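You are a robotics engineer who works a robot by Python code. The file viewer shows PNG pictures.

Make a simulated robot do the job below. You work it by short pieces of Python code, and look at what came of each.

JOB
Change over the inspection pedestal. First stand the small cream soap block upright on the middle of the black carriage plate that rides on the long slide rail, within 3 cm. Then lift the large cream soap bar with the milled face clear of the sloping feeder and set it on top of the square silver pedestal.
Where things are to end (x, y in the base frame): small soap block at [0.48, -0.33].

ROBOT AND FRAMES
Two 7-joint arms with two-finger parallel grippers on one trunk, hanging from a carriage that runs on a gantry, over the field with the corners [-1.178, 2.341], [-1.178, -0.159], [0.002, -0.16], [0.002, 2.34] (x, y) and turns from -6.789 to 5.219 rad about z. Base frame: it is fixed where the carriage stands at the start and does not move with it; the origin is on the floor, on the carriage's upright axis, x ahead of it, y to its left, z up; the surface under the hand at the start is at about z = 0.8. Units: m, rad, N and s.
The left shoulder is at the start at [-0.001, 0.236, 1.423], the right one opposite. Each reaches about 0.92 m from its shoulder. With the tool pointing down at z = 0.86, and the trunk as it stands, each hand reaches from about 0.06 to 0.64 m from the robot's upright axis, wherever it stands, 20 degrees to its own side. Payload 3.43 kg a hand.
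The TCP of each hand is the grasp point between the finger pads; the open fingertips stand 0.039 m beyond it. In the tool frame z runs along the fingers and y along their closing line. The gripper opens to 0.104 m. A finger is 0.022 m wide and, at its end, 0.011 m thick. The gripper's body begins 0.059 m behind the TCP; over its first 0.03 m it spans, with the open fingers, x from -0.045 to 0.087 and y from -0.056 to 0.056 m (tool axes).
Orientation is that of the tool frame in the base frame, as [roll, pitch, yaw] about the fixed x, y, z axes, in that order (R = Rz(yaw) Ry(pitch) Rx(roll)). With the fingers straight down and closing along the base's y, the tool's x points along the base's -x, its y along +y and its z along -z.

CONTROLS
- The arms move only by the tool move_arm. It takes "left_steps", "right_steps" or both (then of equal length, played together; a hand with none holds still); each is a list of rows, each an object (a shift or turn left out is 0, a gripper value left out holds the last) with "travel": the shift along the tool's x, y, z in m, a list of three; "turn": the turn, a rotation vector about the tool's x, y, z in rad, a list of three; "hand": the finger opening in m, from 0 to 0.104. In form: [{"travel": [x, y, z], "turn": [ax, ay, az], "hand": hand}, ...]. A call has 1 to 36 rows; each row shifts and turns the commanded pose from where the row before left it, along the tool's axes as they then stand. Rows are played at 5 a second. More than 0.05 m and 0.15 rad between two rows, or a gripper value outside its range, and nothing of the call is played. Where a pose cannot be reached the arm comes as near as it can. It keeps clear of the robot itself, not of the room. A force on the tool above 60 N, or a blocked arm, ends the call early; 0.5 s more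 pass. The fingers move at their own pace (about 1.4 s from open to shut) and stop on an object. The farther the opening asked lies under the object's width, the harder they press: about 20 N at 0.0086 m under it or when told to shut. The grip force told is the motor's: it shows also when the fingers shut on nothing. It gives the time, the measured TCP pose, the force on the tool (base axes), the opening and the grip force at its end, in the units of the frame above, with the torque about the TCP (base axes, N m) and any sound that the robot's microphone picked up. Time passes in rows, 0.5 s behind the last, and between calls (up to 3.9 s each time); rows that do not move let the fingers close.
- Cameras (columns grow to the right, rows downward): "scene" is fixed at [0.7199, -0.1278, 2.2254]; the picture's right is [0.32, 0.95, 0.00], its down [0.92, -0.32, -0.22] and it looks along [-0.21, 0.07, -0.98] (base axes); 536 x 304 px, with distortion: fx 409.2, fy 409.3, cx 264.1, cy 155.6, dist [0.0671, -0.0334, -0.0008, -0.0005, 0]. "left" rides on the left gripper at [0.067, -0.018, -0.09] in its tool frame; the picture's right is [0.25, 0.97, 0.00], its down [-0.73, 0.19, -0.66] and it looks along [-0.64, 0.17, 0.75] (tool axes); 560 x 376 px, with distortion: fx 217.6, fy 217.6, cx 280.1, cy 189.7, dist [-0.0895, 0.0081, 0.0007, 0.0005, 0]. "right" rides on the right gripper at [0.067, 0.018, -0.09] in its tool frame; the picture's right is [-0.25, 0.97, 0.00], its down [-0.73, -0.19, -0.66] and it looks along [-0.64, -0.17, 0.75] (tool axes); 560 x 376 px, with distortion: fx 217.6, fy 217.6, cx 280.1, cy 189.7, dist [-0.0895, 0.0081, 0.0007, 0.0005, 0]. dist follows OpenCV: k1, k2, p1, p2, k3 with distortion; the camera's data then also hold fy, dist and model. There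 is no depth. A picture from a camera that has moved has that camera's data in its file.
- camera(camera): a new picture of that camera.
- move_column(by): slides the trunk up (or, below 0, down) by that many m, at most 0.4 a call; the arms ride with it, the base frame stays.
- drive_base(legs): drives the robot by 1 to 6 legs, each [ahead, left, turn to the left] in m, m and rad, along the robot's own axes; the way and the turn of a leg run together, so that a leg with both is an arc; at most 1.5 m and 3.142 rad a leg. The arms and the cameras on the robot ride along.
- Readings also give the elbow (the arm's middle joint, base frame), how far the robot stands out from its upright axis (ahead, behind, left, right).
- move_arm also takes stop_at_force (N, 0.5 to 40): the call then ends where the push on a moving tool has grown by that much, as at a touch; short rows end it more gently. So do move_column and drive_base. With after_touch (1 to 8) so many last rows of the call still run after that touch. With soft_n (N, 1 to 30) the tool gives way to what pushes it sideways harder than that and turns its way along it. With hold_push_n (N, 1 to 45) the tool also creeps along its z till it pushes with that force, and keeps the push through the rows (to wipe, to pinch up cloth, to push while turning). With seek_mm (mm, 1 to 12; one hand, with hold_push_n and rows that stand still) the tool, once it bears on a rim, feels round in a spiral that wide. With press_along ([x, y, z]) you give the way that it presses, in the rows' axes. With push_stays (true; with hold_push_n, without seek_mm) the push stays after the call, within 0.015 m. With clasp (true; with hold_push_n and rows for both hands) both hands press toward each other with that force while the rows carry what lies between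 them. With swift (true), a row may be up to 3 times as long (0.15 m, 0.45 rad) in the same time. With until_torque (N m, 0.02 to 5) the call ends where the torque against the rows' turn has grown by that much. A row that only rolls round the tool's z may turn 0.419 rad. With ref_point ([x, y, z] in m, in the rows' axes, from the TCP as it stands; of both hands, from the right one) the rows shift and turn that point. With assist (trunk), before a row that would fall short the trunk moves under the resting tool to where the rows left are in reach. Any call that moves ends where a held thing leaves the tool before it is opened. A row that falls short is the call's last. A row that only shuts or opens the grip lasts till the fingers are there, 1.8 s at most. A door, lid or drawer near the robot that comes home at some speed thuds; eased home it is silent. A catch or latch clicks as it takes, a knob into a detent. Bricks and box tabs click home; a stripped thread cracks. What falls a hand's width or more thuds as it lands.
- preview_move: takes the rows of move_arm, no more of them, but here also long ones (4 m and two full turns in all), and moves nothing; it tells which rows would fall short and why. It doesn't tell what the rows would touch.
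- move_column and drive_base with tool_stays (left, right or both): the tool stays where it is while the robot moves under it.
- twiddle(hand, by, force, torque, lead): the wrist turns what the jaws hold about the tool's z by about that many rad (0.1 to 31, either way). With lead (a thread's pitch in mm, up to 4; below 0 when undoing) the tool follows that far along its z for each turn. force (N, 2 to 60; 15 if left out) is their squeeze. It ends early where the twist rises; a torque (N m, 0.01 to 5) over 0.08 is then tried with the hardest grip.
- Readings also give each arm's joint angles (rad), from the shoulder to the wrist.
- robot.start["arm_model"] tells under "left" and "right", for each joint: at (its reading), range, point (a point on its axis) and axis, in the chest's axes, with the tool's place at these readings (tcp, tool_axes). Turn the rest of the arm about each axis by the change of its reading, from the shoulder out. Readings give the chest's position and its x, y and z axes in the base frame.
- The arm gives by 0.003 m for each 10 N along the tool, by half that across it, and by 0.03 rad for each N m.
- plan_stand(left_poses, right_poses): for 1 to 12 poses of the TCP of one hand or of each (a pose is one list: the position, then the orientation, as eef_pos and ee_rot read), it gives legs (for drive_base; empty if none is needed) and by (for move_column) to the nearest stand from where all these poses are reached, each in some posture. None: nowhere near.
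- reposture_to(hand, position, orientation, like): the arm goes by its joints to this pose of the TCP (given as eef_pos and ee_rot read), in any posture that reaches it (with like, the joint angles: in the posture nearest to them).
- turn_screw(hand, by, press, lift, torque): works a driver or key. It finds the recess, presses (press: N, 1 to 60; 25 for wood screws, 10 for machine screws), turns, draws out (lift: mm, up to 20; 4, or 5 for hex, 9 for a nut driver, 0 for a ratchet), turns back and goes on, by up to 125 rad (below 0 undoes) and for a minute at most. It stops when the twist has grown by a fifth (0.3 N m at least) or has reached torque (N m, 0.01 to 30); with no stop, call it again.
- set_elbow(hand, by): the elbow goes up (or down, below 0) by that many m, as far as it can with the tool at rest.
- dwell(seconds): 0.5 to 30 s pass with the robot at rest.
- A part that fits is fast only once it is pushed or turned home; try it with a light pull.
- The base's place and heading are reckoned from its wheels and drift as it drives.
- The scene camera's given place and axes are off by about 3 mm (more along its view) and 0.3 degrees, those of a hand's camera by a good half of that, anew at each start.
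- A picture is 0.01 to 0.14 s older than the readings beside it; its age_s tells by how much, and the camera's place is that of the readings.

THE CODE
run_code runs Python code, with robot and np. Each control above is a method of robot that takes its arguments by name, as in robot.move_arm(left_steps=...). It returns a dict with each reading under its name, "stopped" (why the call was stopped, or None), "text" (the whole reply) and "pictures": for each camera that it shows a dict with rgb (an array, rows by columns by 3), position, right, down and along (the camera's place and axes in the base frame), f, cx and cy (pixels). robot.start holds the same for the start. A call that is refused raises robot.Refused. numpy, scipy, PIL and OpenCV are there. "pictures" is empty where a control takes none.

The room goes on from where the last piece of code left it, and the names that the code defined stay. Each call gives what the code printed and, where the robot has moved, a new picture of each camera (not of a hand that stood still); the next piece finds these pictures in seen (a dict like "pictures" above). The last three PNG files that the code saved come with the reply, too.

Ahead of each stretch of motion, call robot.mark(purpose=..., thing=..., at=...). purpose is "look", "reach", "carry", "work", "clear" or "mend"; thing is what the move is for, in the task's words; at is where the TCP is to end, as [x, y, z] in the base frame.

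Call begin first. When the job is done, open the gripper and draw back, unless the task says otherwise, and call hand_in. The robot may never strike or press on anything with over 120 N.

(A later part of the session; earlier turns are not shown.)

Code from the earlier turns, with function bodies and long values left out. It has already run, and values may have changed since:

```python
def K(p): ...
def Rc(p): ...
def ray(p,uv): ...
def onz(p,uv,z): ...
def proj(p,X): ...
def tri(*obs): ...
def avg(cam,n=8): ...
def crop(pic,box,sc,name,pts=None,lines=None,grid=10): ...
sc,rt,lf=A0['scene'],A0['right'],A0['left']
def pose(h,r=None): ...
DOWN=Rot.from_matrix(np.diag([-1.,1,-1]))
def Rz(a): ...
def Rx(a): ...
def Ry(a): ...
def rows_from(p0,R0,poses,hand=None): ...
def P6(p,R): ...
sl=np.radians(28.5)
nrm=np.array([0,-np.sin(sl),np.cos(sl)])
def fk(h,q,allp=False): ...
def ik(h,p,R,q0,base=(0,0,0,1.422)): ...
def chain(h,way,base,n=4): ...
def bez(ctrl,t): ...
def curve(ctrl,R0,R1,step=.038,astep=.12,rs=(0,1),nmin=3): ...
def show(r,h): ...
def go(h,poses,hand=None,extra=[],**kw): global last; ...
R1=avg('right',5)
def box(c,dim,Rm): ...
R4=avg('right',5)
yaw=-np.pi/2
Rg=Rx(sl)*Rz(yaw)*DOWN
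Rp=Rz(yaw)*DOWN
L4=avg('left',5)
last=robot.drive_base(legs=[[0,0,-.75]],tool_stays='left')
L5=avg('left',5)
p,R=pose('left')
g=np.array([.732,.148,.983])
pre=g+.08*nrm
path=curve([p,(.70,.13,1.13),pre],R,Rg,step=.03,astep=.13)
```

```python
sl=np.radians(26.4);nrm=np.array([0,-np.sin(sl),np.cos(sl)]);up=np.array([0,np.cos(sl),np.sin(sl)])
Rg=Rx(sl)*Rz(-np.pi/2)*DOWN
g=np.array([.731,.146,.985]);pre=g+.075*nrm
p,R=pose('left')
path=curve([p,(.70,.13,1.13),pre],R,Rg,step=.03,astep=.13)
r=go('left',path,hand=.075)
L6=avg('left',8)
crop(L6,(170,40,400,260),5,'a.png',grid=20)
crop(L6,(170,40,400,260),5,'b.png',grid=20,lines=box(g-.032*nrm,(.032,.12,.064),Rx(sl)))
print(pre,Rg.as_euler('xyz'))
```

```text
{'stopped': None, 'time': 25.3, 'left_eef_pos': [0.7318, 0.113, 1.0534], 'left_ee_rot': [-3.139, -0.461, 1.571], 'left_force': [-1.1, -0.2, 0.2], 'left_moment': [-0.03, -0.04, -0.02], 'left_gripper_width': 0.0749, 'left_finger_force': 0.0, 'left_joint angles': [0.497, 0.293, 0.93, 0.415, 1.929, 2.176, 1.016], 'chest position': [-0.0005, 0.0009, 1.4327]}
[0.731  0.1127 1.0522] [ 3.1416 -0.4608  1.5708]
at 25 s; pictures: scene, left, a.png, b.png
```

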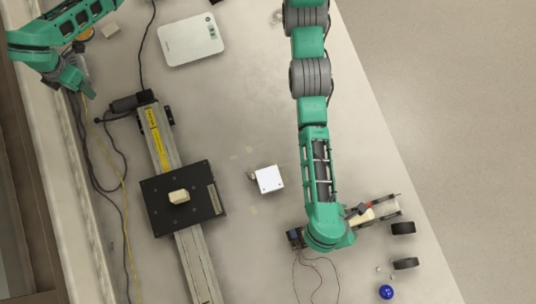

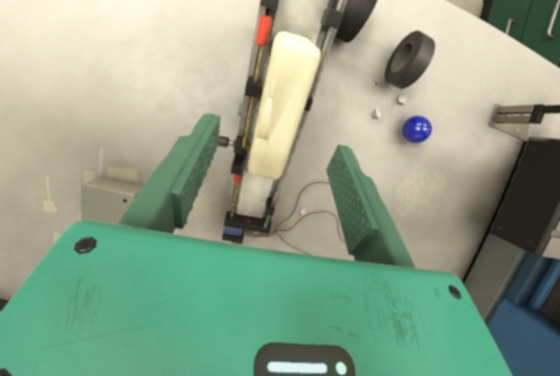

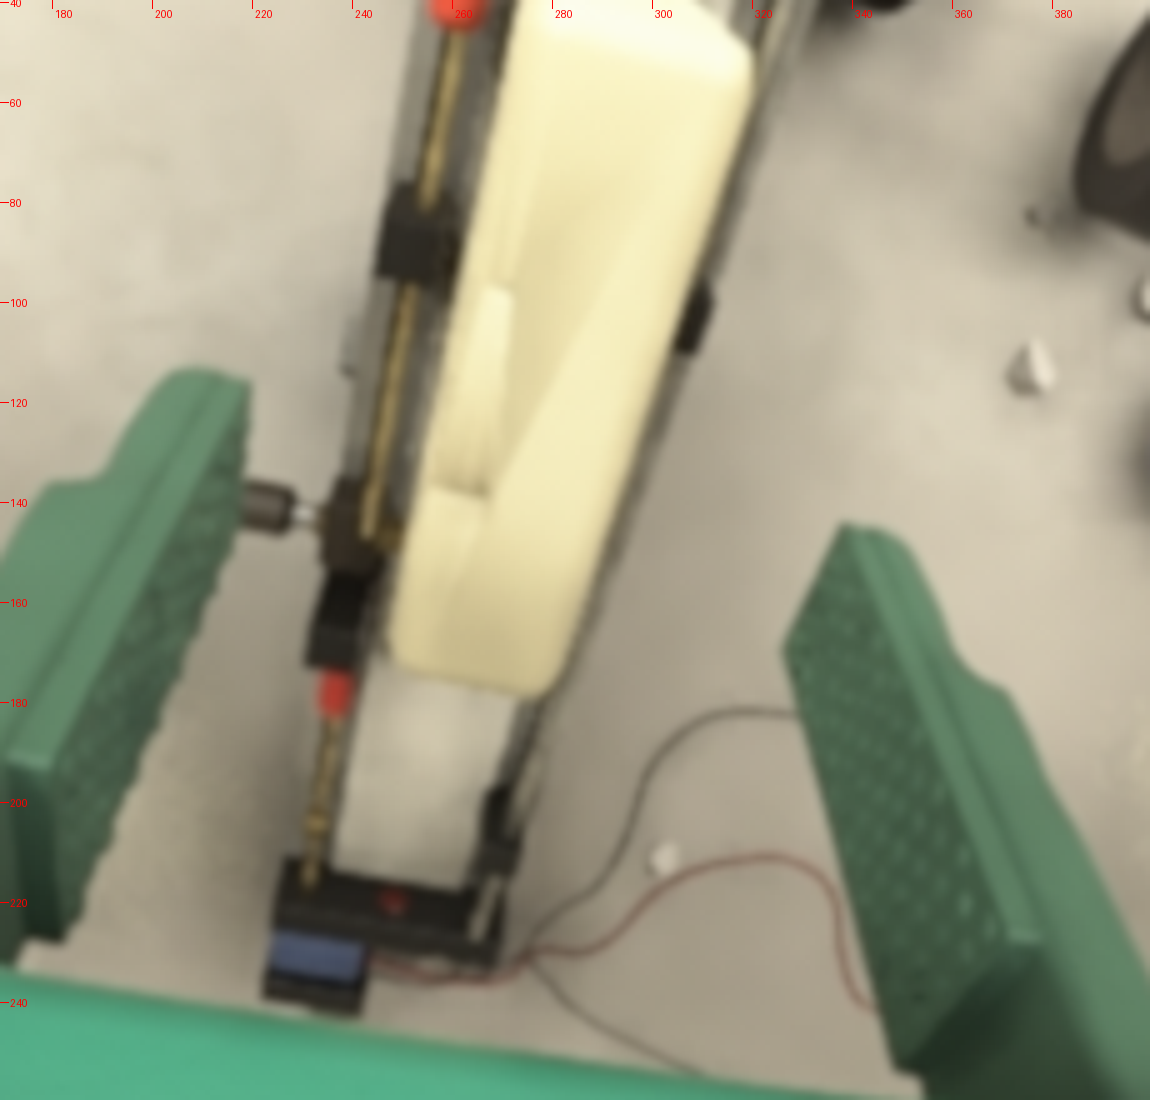

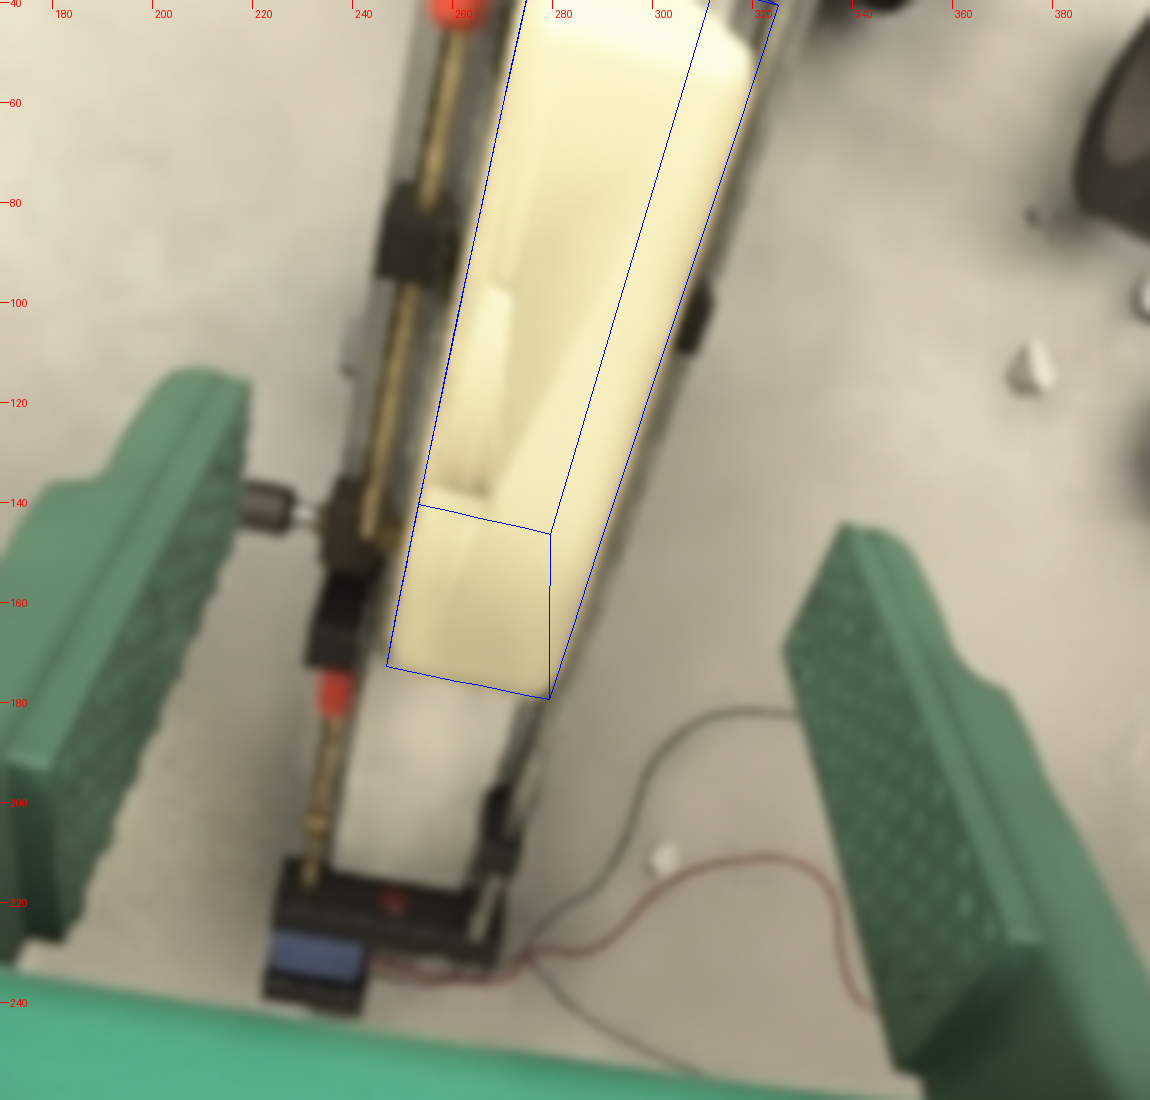

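```python
def fc(X): d=X-g; return np.array([d[0],d@up,d@nrm])
for n,o in [('red2',[(L5,(259.7,157.2)),(L6,(264,30)),(R4,(552,173.2))]),('red2LL',[(L5,(259.7,157.2)),(L6,(264,30))]),
 ('red1',[(L6,(236.6,178)),(R4,(461.5,166.4)),(sc,(321.2,220.5))]),
 ('brass',[(L5,(161.8,111)),(L6,(233,204.5))]),('dot',[(L5,(153,116.5)),(L6,(248.3,219.7))]),
 ('post2',[(L5,(232.5,146.5)),(L6,(250.5,90))]),('notch',[(L5,(200.5,162.5)),(L6,(267.5,139.5))]),('notch2',[(L5,(219.5,170)),(L6,(272,97.5))]),
 ('farpost',[(sc,(359,226)),(L6,(306,104))]),('knob',[(L5,(204.8,113.5)),(L6,(222.5,140.5))])]:
    X,e=tri(*o);print(n,X,fc(X),e)
bx=box(g-.032*nrm-.002*up+[-.0003,0,0],(.033,.116,.064),Rx(sl))
crop(L6,(220,10,350,200),6,'a.png',grid=20,lines=bx)
crop(L5,(170,110,290,210),9,'b.png',grid=20,lines=bx)
crop(R4,(460,140,560,220),11,'c.png',lines=bx)
```

```text
red2 [0.7051 0.2124 0.9658] [-0.0259  0.0509 -0.0467] [array([0.1, 0.7]), array([0. , 1.9]), array([ 0.7, -0.6])]
red2LL [0.7044 0.2128 0.966 ] [-0.0266  0.0514 -0.0467] [array([0.4, 0.4]), array([-0.7,  1. ])]
red1 [0.703  0.0708 0.8966] [-0.028  -0.1067 -0.0458] [array([-0.8,  0.1]), array([ 1. , -0.7]), array([-0.2,  0.9])]
brass [0.705  0.0291 0.8785] [-0.026  -0.1521 -0.0434] [array([0.2, 0. ]), array([-0.1,  0.3])]
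dot [0.7308 0.0011 0.8565] [-0.0002 -0.1869 -0.0507] [array([0.4, 0.1]), array([-0.2,  0.5])]
post2 [0.7035 0.1674 0.9516] [-0.0275  0.0043 -0.0394] [array([-0.3, -0.2]), array([ 0.4, -0.5])]
notch [0.7262 0.1268 0.9781] [-0.0048 -0.0202  0.0023] [array([0.4, 0.2]), array([-0.4,  0.8])]
notch2 [0.7218 0.1582 0.993 ] [-0.0092  0.0145  0.0018] [array([0.3, 0.2]), array([-0.4,  0.7])]
farpost [0.7539 0.165  0.9629] [ 0.0229  0.0072 -0.0283] [array([0.1, 0. ]), array([-0.2,  0.4])]
knob [0.6807 0.1127 0.9062] [-0.0503 -0.0649 -0.0558] [array([0.3, 0.1]), array([-0.2,  0.5])]
at 25 s; pictures: a.png, b.png, c.png
```

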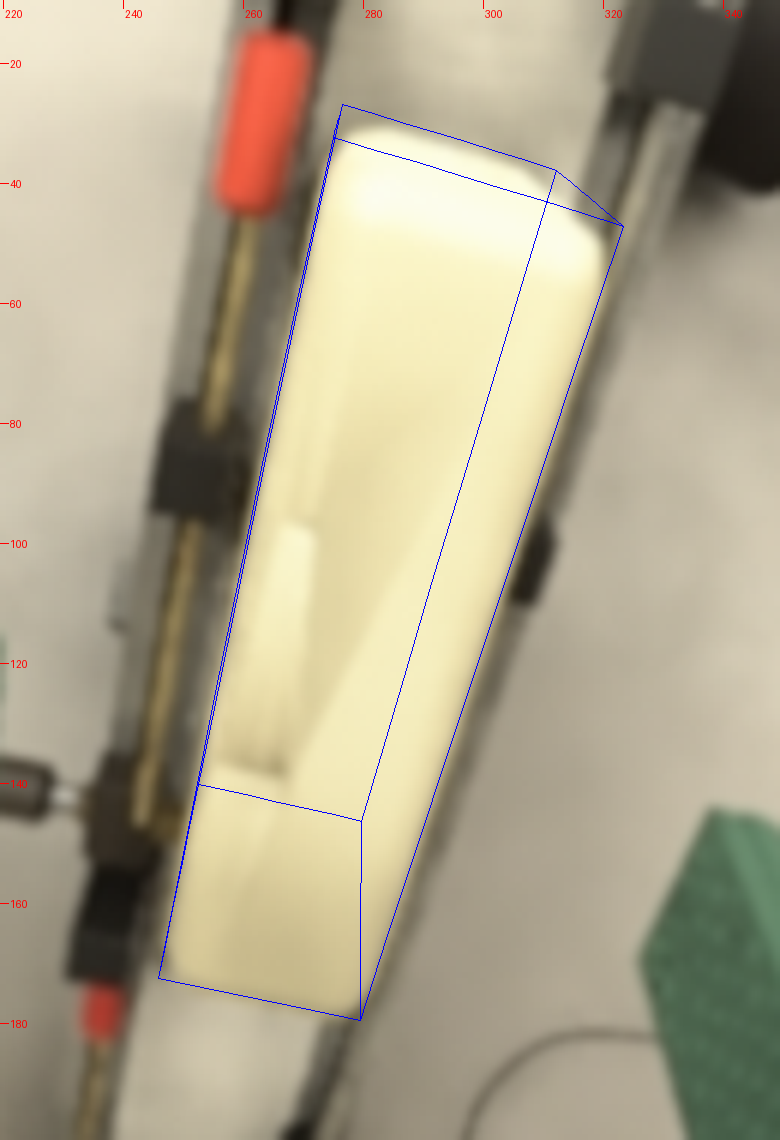

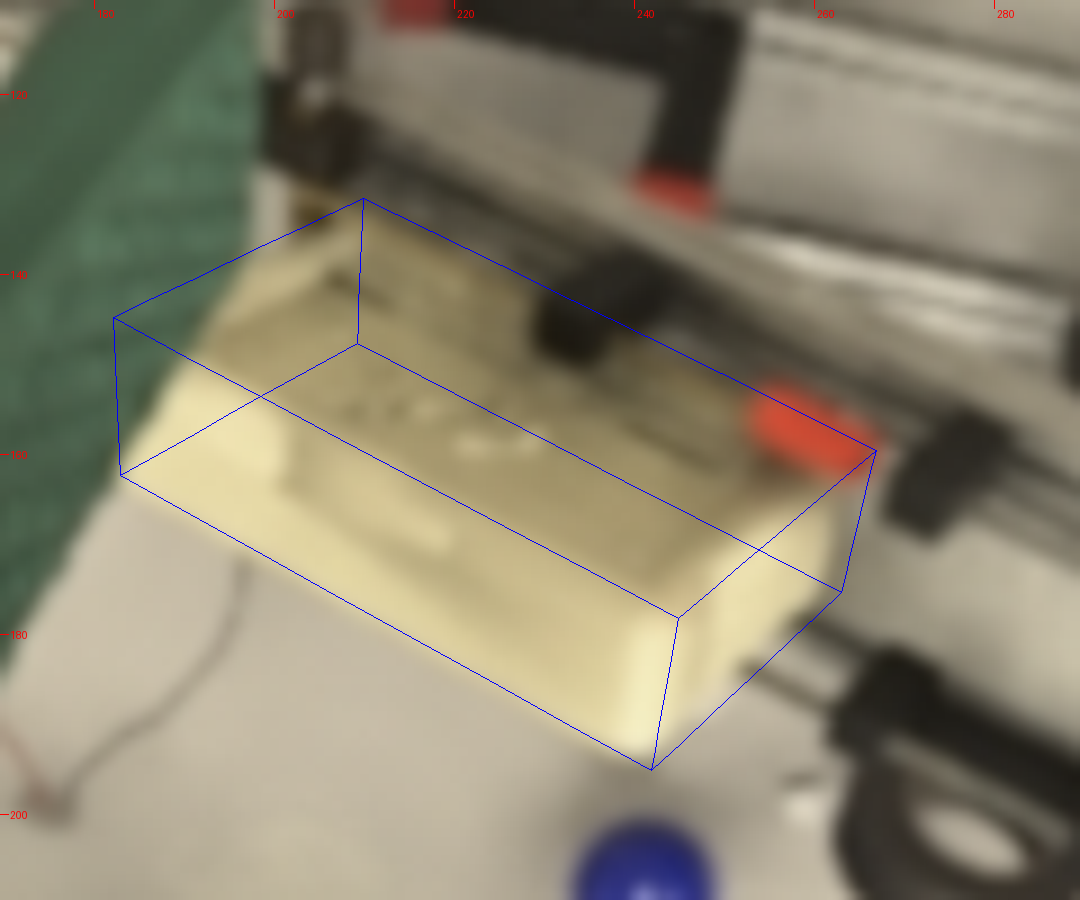

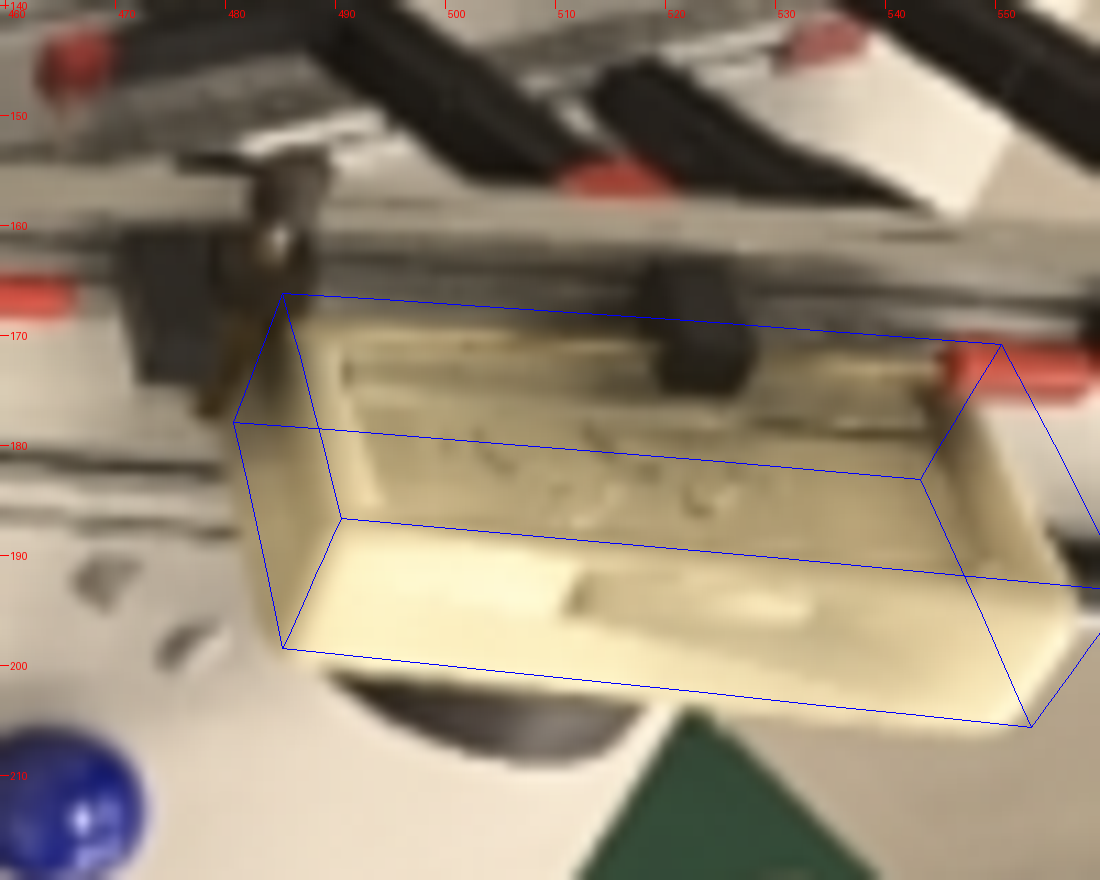

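```python
for n,o in [('farpost hi',[(sc,(381.7,218.2)),(L6,(333,18)),(L5,(265.5,189))]),('farpost lo',[(sc,(315,240.5)),(L6,(269,211)),(R4,(434.5,184.8))])]:
    X,e=tri(*o);print(n,X,fc(X),e)
crop(L6,(280,0,380,70),10,'a.png')
```

```text
farpost hi [0.7544 0.2326 0.979 ] [ 0.0234  0.0749 -0.0438] [array([-0.2,  0.4]), array([-1.4, -0.6]), array([0.4, 0.5])]
farpost lo [0.7551 0.0305 0.8829] [ 0.0241 -0.1489 -0.0401] [array([-0.6,  0.9]), array([0. , 0.5]), array([ 1.6, -1. ])]
at 25 s; pictures: a.png
```

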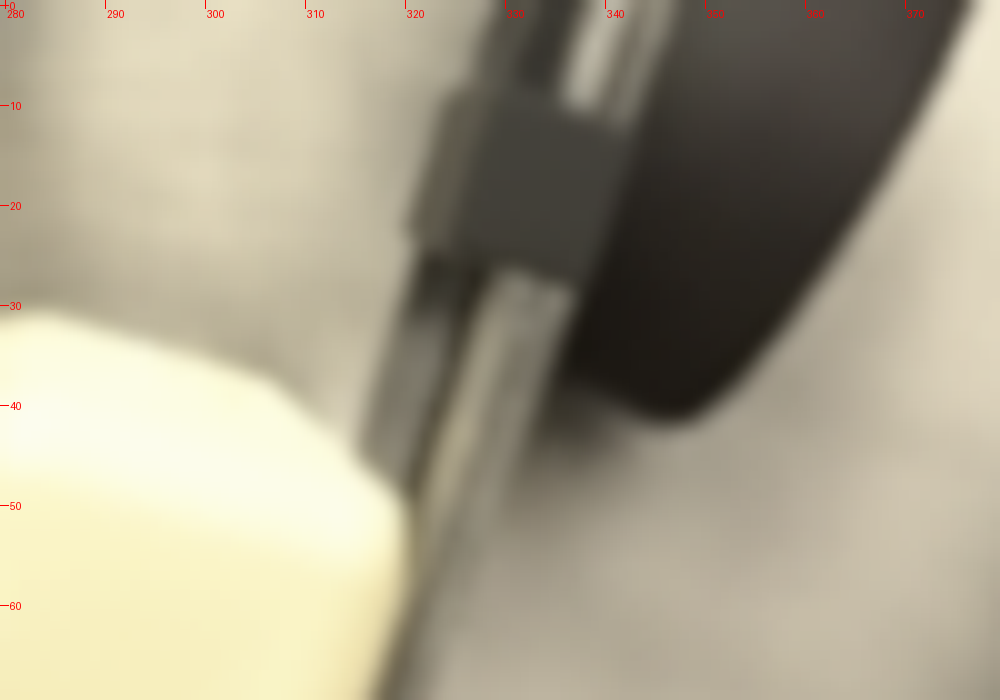

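```python
sl2=np.radians(26.0);Rg2=Rx(sl2)*Rz(-np.pi/2)*DOWN
G=g+.009*nrm-.003*up+[-.0005,0,0]
p,R=pose('left')
robot.mark(purpose='reach',thing='large cream soap bar',at=G.round(3).tolist())
r=go('left',curve([p,G],R,Rg2,step=.016),hand=.06)
if r['stopped'] is None and np.linalg.norm(r['left_force'])<4:
    last=robot.move_arm(left_steps=[{'hand':.018},{},{}]);print(last['text'])
L7=avg('left',5)
crop(L7,(160,20,400,270),4,'a.png',grid=20)
print(G)
```

```text
{'stopped': None, 'time': 26.9, 'left_eef_pos': [0.7304, 0.1389, 0.9892], 'left_ee_rot': [3.14, -0.45, 1.571], 'left_force': [-1.1, 0.3, 0.2], 'left_moment': [0.01, -0.03, -0.02], 'left_gripper_width': 0.0602, 'left_finger_force': 0.1, 'left_joint angles': [0.543, 0.286, 0.808, 0.459, 2.03, 2.019, 1.107], 'chest position': [-0.0002, -0.0006, 1.4246]}
time: 28.4
left_eef_pos: [0.7309, 0.1388, 0.9896]
left_ee_rot: [3.138, -0.45, 1.571]
left_force: [0.3, 0.4, -0.6]
left_mean force: [0.22, -0.14, 0.12]
left_moment: [0.0, 0.01, 0.02]
left_gripper_width: 0.0342
left_finger_force: 19.6
left_joint angles: [0.543, 0.286, 0.808, 0.459, 2.03, 2.018, 1.107]
left_elbow: [0.3621, 0.1264, 1.2273]
right_eef_pos: [0.1382, -0.4768, 1.1608]
right_ee_rot: [3.141, 0.006, 2.352]
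right_force: [0.4, 1.1, -0.4]
right_mean force: [-0.03, 0.03, 0.0]
right_moment: [-0.04, 0.0, -0.02]
right_gripper_width: 0.0802
right_finger_force: 0.1
right_joint angles: [0.031, -0.517, 1.546, 1.03, 1.885, 2.82, 1.881]
right_elbow: [-0.1117, -0.2275, 1.2327]
left joints allow a turn about the tool's z of: [4.189, -1.92]
trunk travel left (down, up): [-0.438, 0.202]
robot x, y, heading: [-0.0023, 0.0024, -0.763]
stands out: [0.562, 0.153, 0.64, 0.309]
chest position: [-0.0001, -0.0006, 1.4246]
chest axes: [[0.7242, -0.6896, 0.0], [0.6896, 0.7242, 0.0], [-0.0001, 0.0, 1.0]]
[0.7305 0.1393 0.9917]
at 28 s; pictures: scene, left, a.png
```

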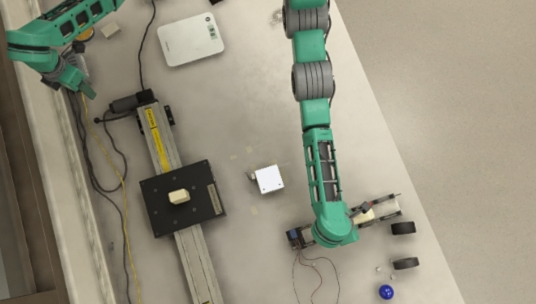

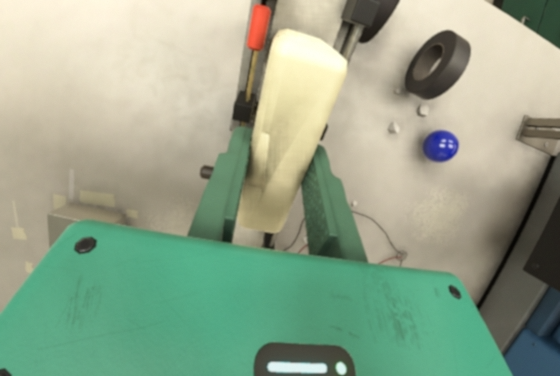

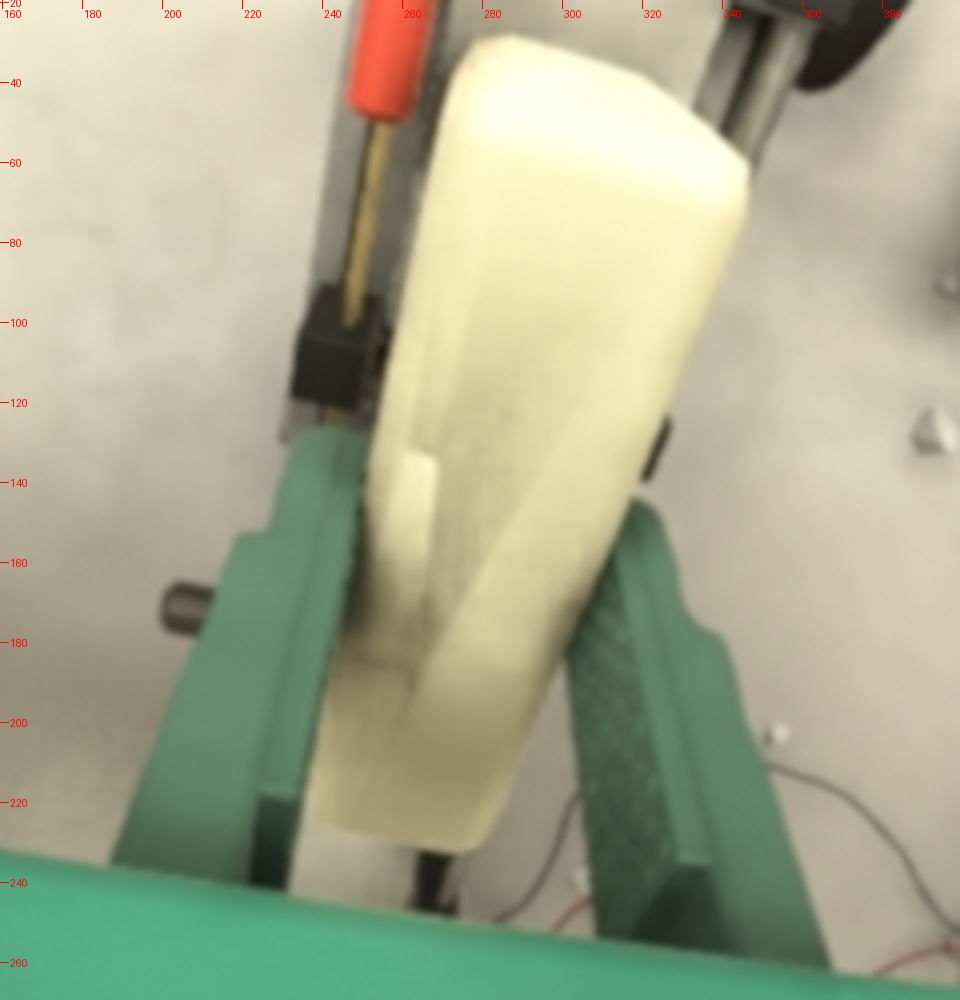

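```python
p,R=pose('left');Pg,Rgm=p,R
robot.mark(purpose='carry',thing='large cream soap bar',at=[.512,-.04,.908])
r=go('left',curve([p,p+.055*nrm+.006*up],R,R,step=.014),extra=[{},{}],stop_at_force=12)
print(r['text'])
L8=avg('left',5)
crop(L8,(160,20,400,270),4,'a.png',grid=20)
```

```text
{'stopped': None, 'time': 31.3, 'left_eef_pos': [0.7294, 0.1183, 1.043], 'left_ee_rot': [3.137, -0.449, 1.572], 'left_force': [-0.8, -0.2, -2.3], 'left_moment': [-0.08, 0.03, 0.01], 'left_gripper_width': 0.0342, 'left_finger_force': 20.0, 'left_joint angles': [0.511, 0.272, 0.923, 0.454, 1.939, 2.175, 1.005], 'chest position': [-0.0002, -0.0006, 1.4246]}
time: 31.3
left_eef_pos: [0.7294, 0.1183, 1.043]
left_ee_rot: [3.137, -0.449, 1.572]
left_force: [-0.8, -0.2, -2.3]
left_mean force: [-0.11, -0.11, -2.3]
left_moment: [-0.08, 0.03, 0.01]
left_gripper_width: 0.0342
left_finger_force: 20.0
left_joint angles: [0.511, 0.272, 0.923, 0.454, 1.939, 2.175, 1.005]
left_elbow: [0.3622, 0.1166, 1.244]
right_eef_pos: [0.1381, -0.4768, 1.1608]
right_ee_rot: [3.141, 0.006, 2.352]
right_force: [-0.4, 0.3, 0.6]
right_mean force: [-0.65, 0.3, 0.03]
right_moment: [-0.01, -0.02, 0.0]
right_gripper_width: 0.0802
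right_finger_force: 0.1
right_joint angles: [0.031, -0.517, 1.546, 1.028, 1.885, 2.82, 1.881]
right_elbow: [-0.1117, -0.2275, 1.2327]
left joints allow a turn about the tool's z of: [4.014, -2.094]
trunk travel left (down, up): [-0.438, 0.202]
robot x, y, heading: [-0.0023, 0.0024, -0.763]
stands out: [0.573, 0.153, 0.626, 0.309]
chest position: [-0.0002, -0.0006, 1.4246]
chest axes: [[0.7242, -0.6896, 0.0], [0.6896, 0.7242, -0.0001], [0.0001, 0.0001, 1.0]]
at 31 s; pictures: scene, left, a.png
```

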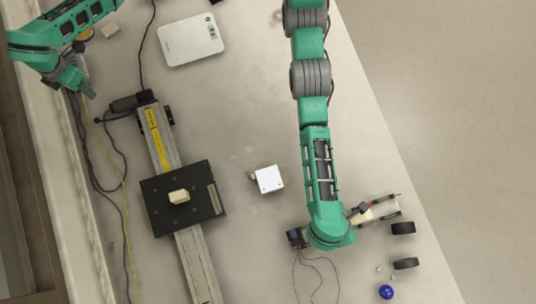

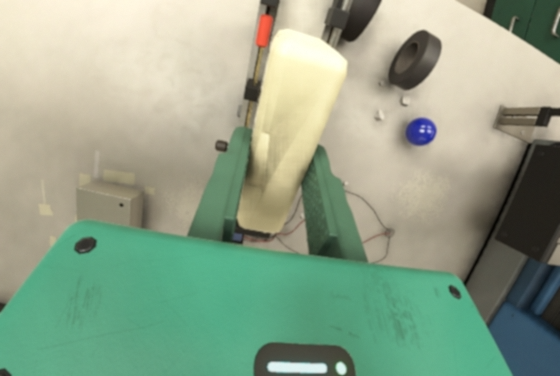

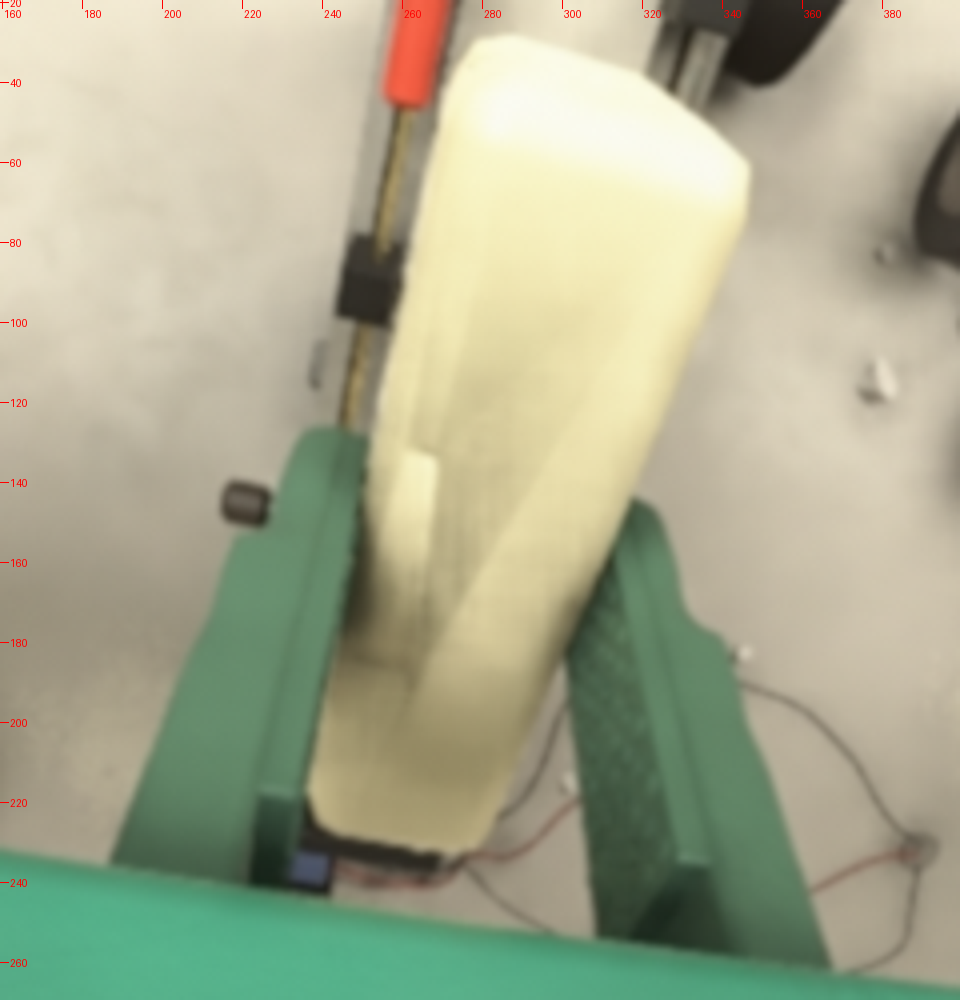

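```python
print('hole',onz(L8,(121.5,204.7),.841),onz(sc,(279,184),.841))
p,R=pose('left')
Rp=Rz(np.radians(-1.2))*Rx(-sl2)*Rgm
path=curve([p,p+.03*nrm+[-.04,0,0],(.512,-.04,1.06),(.512,-.04,.926)],R,Rp,step=.03)
pv=robot.preview_move(left_steps=rows_from(p,R,path))['text'];print(pv)
if 'every row' in pv:
    r=go('left',path)
    L9=avg('left',5);S9=avg('scene')
    ped=box(np.array([.512,-.0402,.821]),(.082,.081,.04),Rz(np.radians(-1.5)))
    crop(L9,(160,20,400,270),4,'a.png',grid=20,lines=ped)
    print(Rp.as_euler('xyz'))
```

```text
hole [ 0.5425 -0.0081  0.841 ] [ 0.5383 -0.0117  0.841 ]
every row is in reach
{'stopped': None, 'time': 34.9, 'left_eef_pos': [0.5132, -0.0396, 0.9251], 'left_ee_rot': [-3.14, -0.001, 1.547], 'left_force': [-1.3, -0.2, -2.7], 'left_moment': [-0.04, -0.03, -0.01], 'left_gripper_width': 0.0342, 'left_finger_force': 19.9, 'left_joint angles': [0.222, -0.476, 0.949, 1.152, 2.485, 1.99, 1.429], 'chest position': [-0.0023, 0.0001, 1.4277]}
[3.1381 0.0038 1.55  ]
at 35 s; pictures: scene, left, a.png
```

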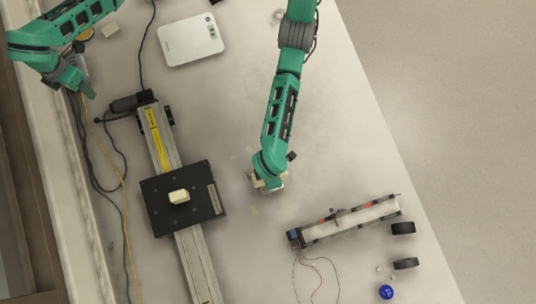

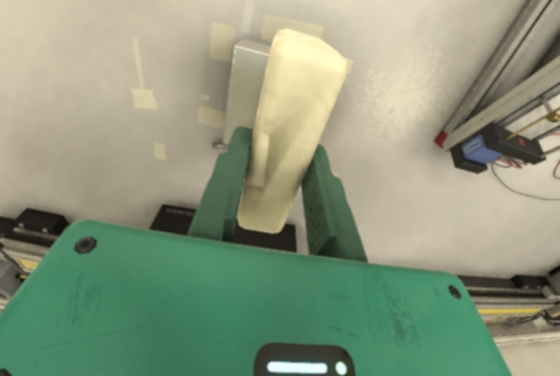

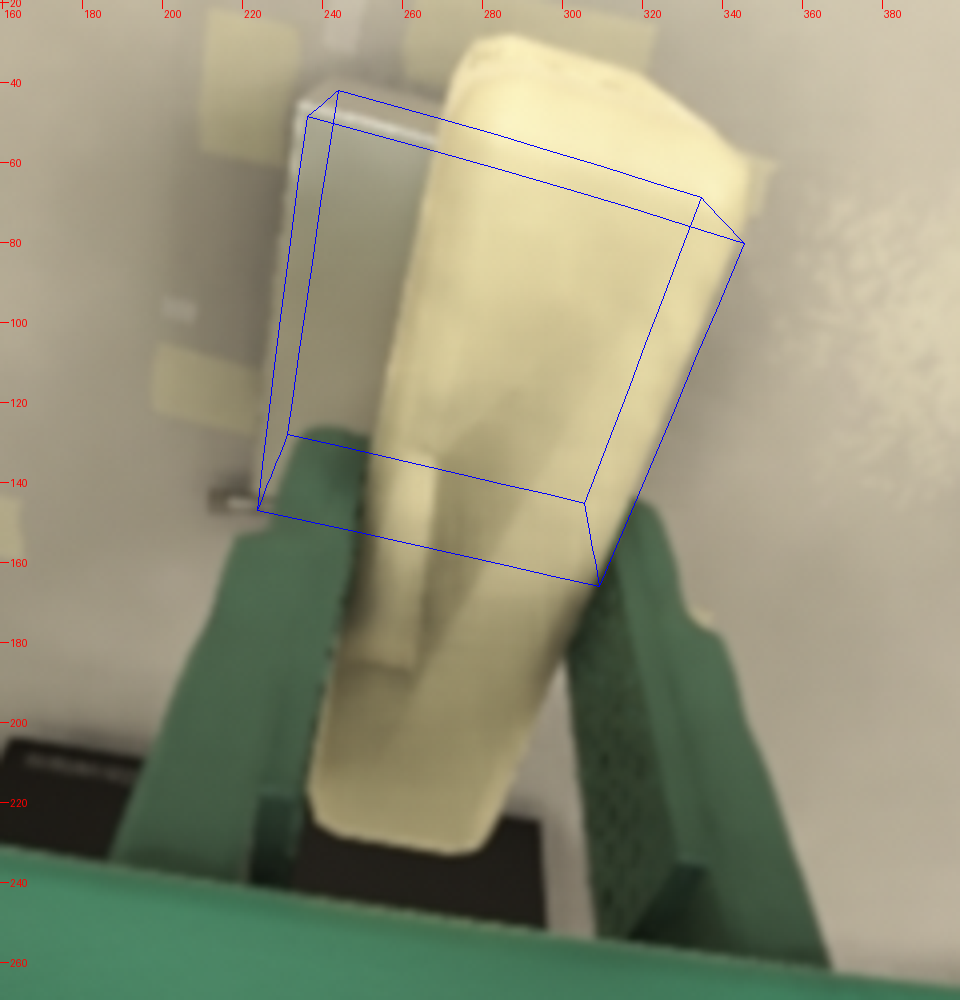

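```python
p,R=pose('left')
r=go('left',[(p+[-.0005*min(i,4),.00025*min(i,4),-.002*i],R) for i in range(1,17)],stop_at_force=4)
print(r['text'])
L10=avg('left',5)
crop(L10,(160,20,400,270),4,'a.png',grid=20,lines=ped)
```

```text
{'stopped': "stopped in row 10 (left hand): the force on the tool changed by as much as was asked; the commanded pose now lies on the row's line, as far along as the tool got", 'time': 37.4, 'left_eef_pos': [0.51, -0.0382, 0.9109], 'left_ee_rot': [-3.141, 0.003, 1.547], 'left_force': [0.1, -0.4, -2.9], 'left_moment': [0.02, 0.01, 0.0], 'left_gripper_width': 0.0342, 'left_finger_force': 20.2, 'left_joint angles': [0.223, -0.476, 0.92, 1.154, 2.512, 1.944, 1.45], 'chest position': [-0.0023, -0.0, 1.4276]}
time: 37.4
left_eef_pos: [0.51, -0.0382, 0.9109]
left_ee_rot: [-3.141, 0.003, 1.547]
left_force: [0.1, -0.4, -2.9]
left_moment: [0.02, 0.01, 0.0]
left_gripper_width: 0.0342
left_finger_force: 20.2
left_joint angles: [0.223, -0.476, 0.92, 1.154, 2.512, 1.944, 1.45]
left_elbow: [0.1882, 0.153, 1.1538]
right_eef_pos: [0.1381, -0.4768, 1.1608]
right_ee_rot: [3.141, 0.006, 2.352]
right_force: [0.1, 0.4, 0.1]
right_moment: [-0.01, 0.01, 0.02]
right_gripper_width: 0.0802
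right_finger_force: 0.0
right_joint angles: [0.031, -0.51, 1.518, 1.049, 1.881, 2.824, 1.88]
right_elbow: [-0.1115, -0.2251, 1.2318]
left joints allow a turn about the tool's z of: [4.538, -1.571]
trunk travel left (down, up): [-0.441, 0.199]
robot x, y, heading: [-0.0023, 0.0024, -0.763]
stands out: [0.485, 0.153, 0.389, 0.309]
chest position: [-0.0023, -0.0, 1.4276]
chest axes: [[0.7242, -0.6896, -0.0001], [0.6896, 0.7242, -0.0001], [0.0001, 0.0, 1.0]]
stopped in row 10 (left hand): the force on the tool changed by as much as was asked; the commanded pose now lies on the row's line, as far along as the tool got
at 37 s; pictures: scene, left, a.png
```

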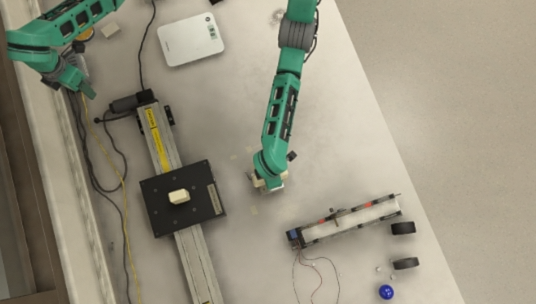

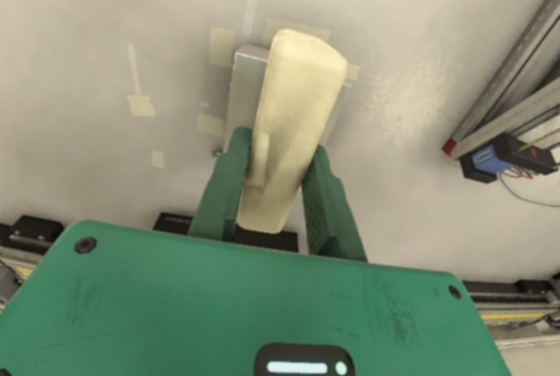

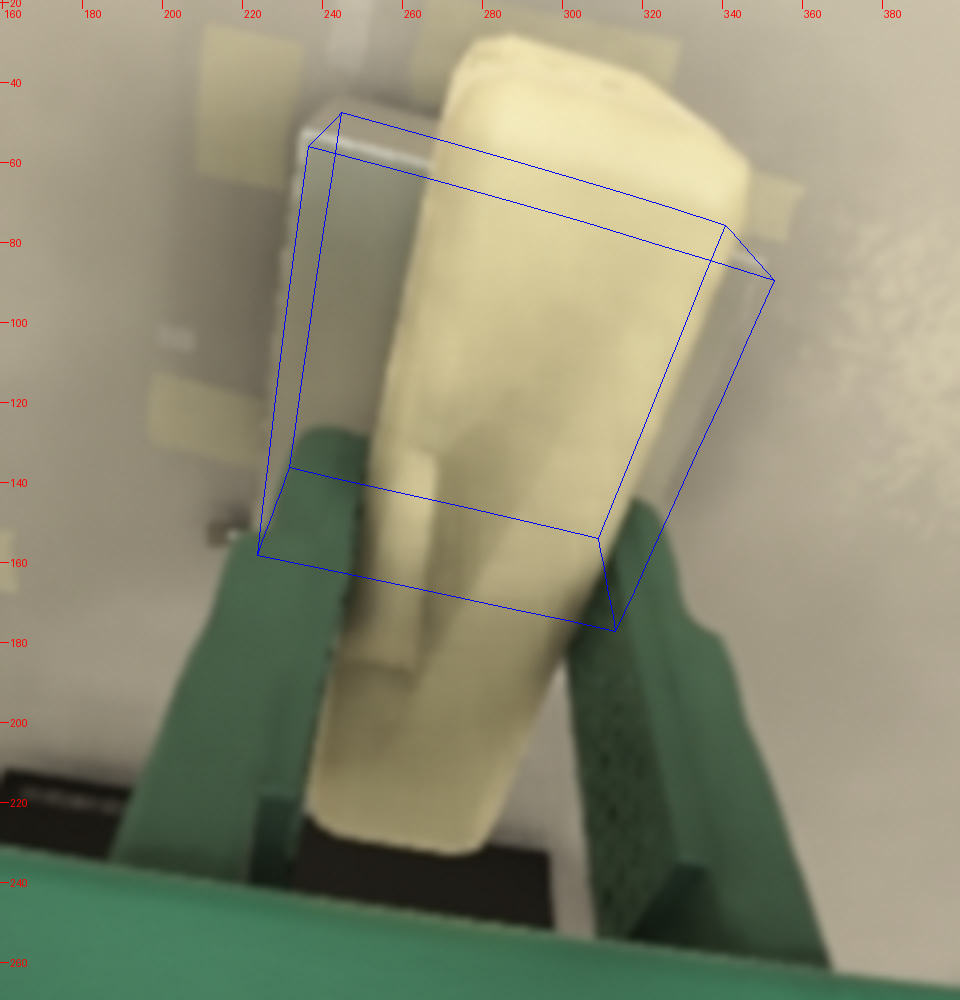

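```python
last=robot.move_arm(left_steps=[{'travel':[0,0,.0012]},{},{}]);show(last,'left');print(last.get('left_mean force'))
```

```text
{'stopped': None, 'time': 38.1, 'left_eef_pos': [0.5097, -0.0379, 0.9108], 'left_ee_rot': [-3.141, 0.003, 1.547], 'left_force': [0.4, 0.2, -0.4], 'left_moment': [0.03, 0.02, 0.01], 'left_gripper_width': 0.0342, 'left_finger_force': 19.6, 'left_joint angles': [0.223, -0.478, 0.92, 1.154, 2.512, 1.944, 1.45], 'chest position': [-0.0022, -0.0, 1.4277]}
[0.4, 0.13, -0.19]
at 38 s; pictures: scene
```

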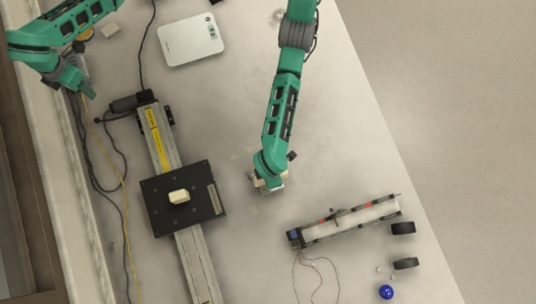

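```python
p,R=pose('left')
end=(.52,.07,1.10)
robot.mark(purpose='clear',thing='large cream soap bar',at=list(end))
rows=[{'hand':.075}]+rows_from(p,R,curve([p,p+[0,0,.15],end],R,R))
pv=robot.preview_move(left_steps=rows)['text'];print(pv)
if 'every row' in pv:
    last=robot.move_arm(left_steps=rows);print(last['text'])
    S11=avg('scene');L11=avg('left',5);R11=avg('right',5)
    crop(S11,(130,140,440,304),4,'a.png',grid=20)
    crop(L11,(190,80,350,260),6,'b.png',grid=20,lines=ped)
    crop(R11,(380,0,560,180),5,'c.png',grid=20)
```

```text
every row is in reach
time: 41.4
left_eef_pos: [0.5196, 0.0681, 1.1004]
left_ee_rot: [3.137, 0.0, 1.545]
left_force: [-1.6, -1.0, -1.0]
left_moment: [0.02, -0.01, 0.0]
left_gripper_width: 0.0744
left_finger_force: 0.0
left_joint angles: [0.48, -0.813, 1.44, 1.323, 2.128, 2.538, 0.812]
left_elbow: [0.1708, 0.1685, 1.2098]
right_eef_pos: [0.1383, -0.4768, 1.1609]
right_ee_rot: [3.141, 0.008, 2.352]
right_force: [0.3, -0.5, 0.0]
right_moment: [0.02, -0.01, 0.01]
right_gripper_width: 0.0802
right_finger_force: 0.1
right_joint angles: [0.031, -0.504, 1.499, 1.063, 1.89, 2.815, 1.887]
right_elbow: [-0.1105, -0.2259, 1.2317]
left joints allow a turn about the tool's z of: [3.84, -2.443]
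trunk travel left (down, up): [-0.441, 0.199]
robot x, y, heading: [-0.0023, 0.0024, -0.763]
stands out: [0.486, 0.194, 0.468, 0.309]
chest position: [-0.0018, -0.0012, 1.4311]
chest axes: [[0.7242, -0.6896, 0.0], [0.6896, 0.7242, 0.0], [0.0, 0.0, 1.0]]
at 41 s; pictures: scene, left, a.png, b.png, c.png
```

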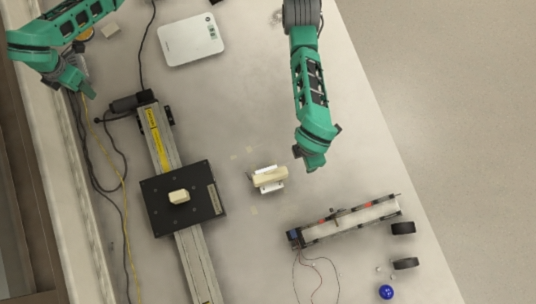

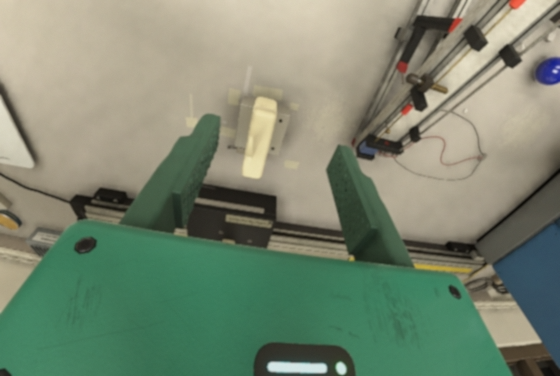

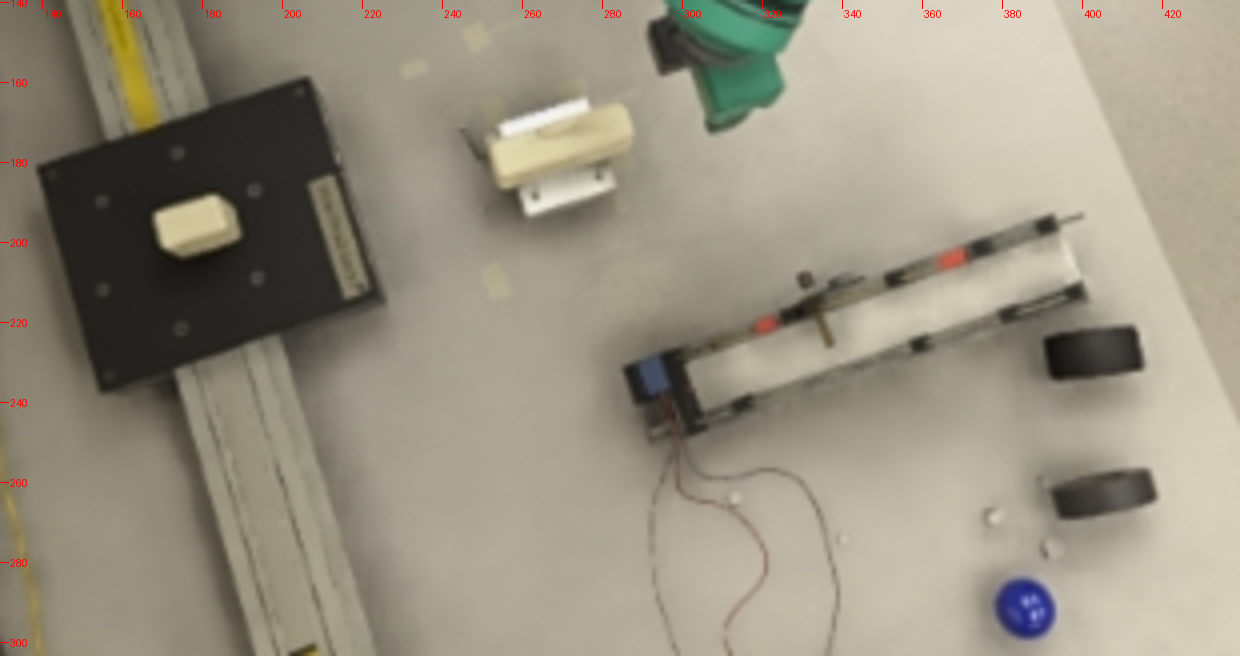

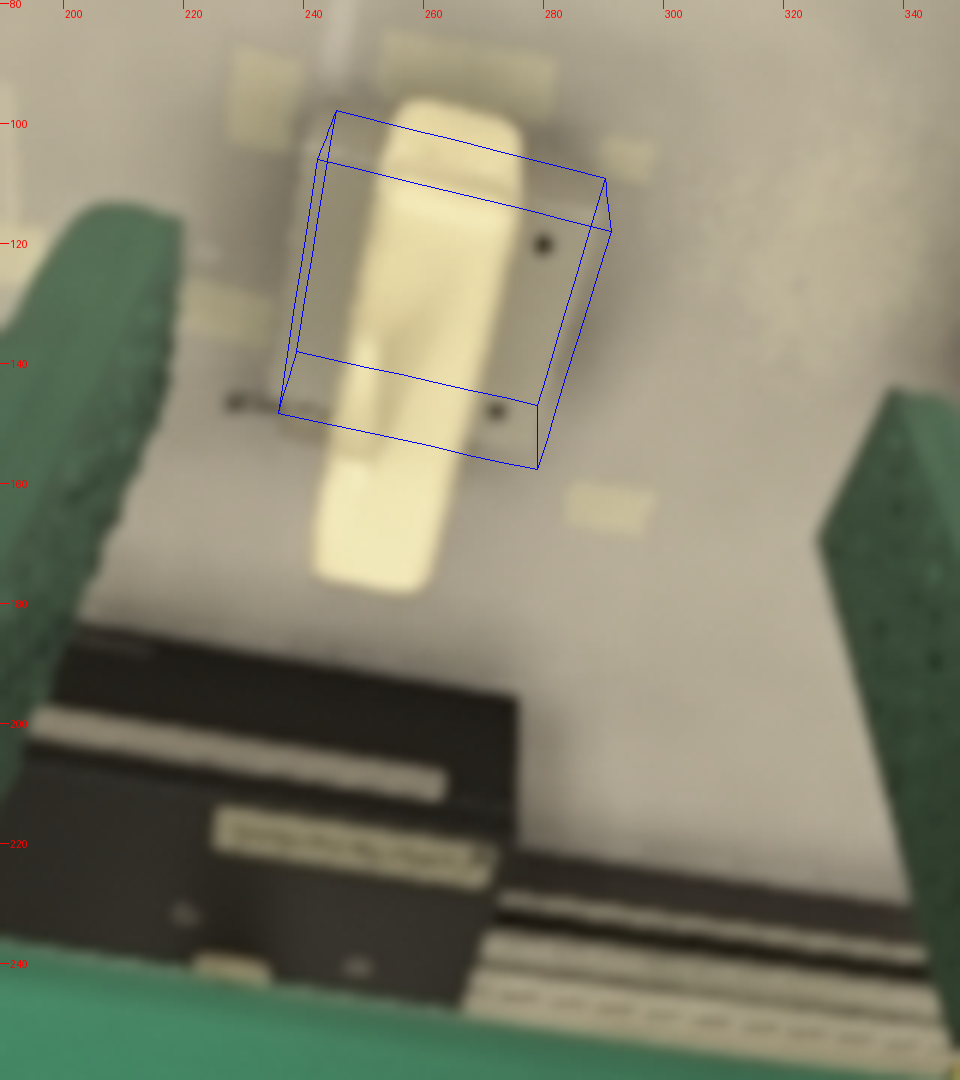

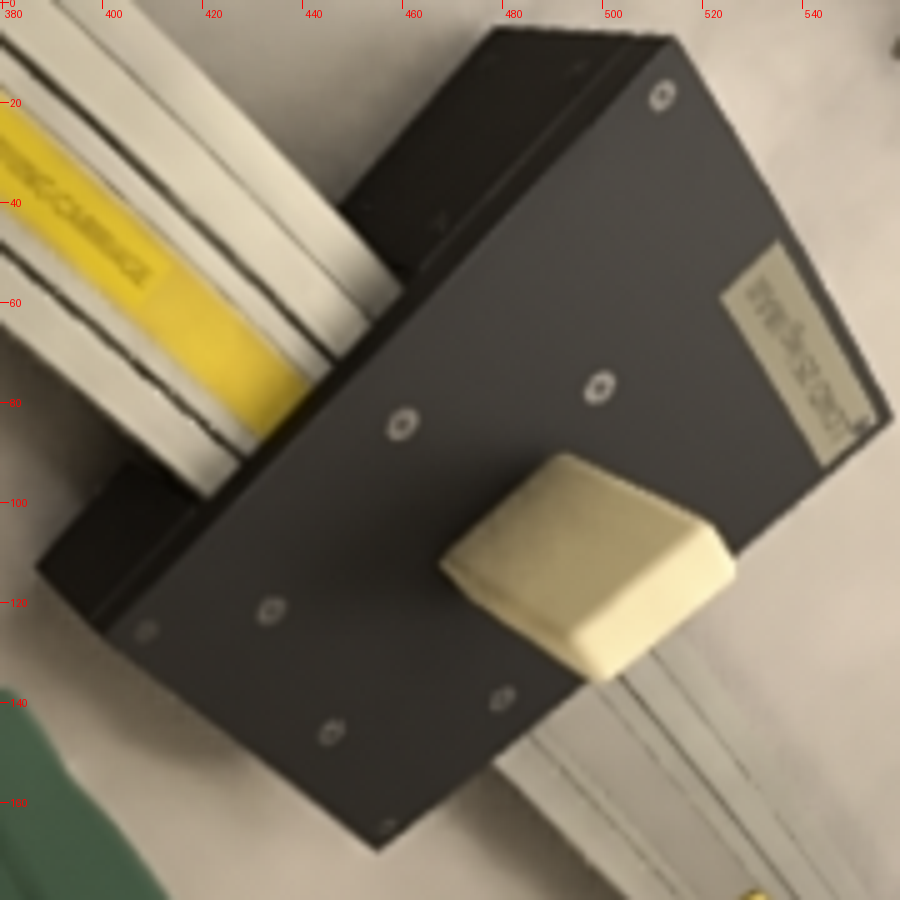

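Request:
hand_in()

```text
Handed in.
```

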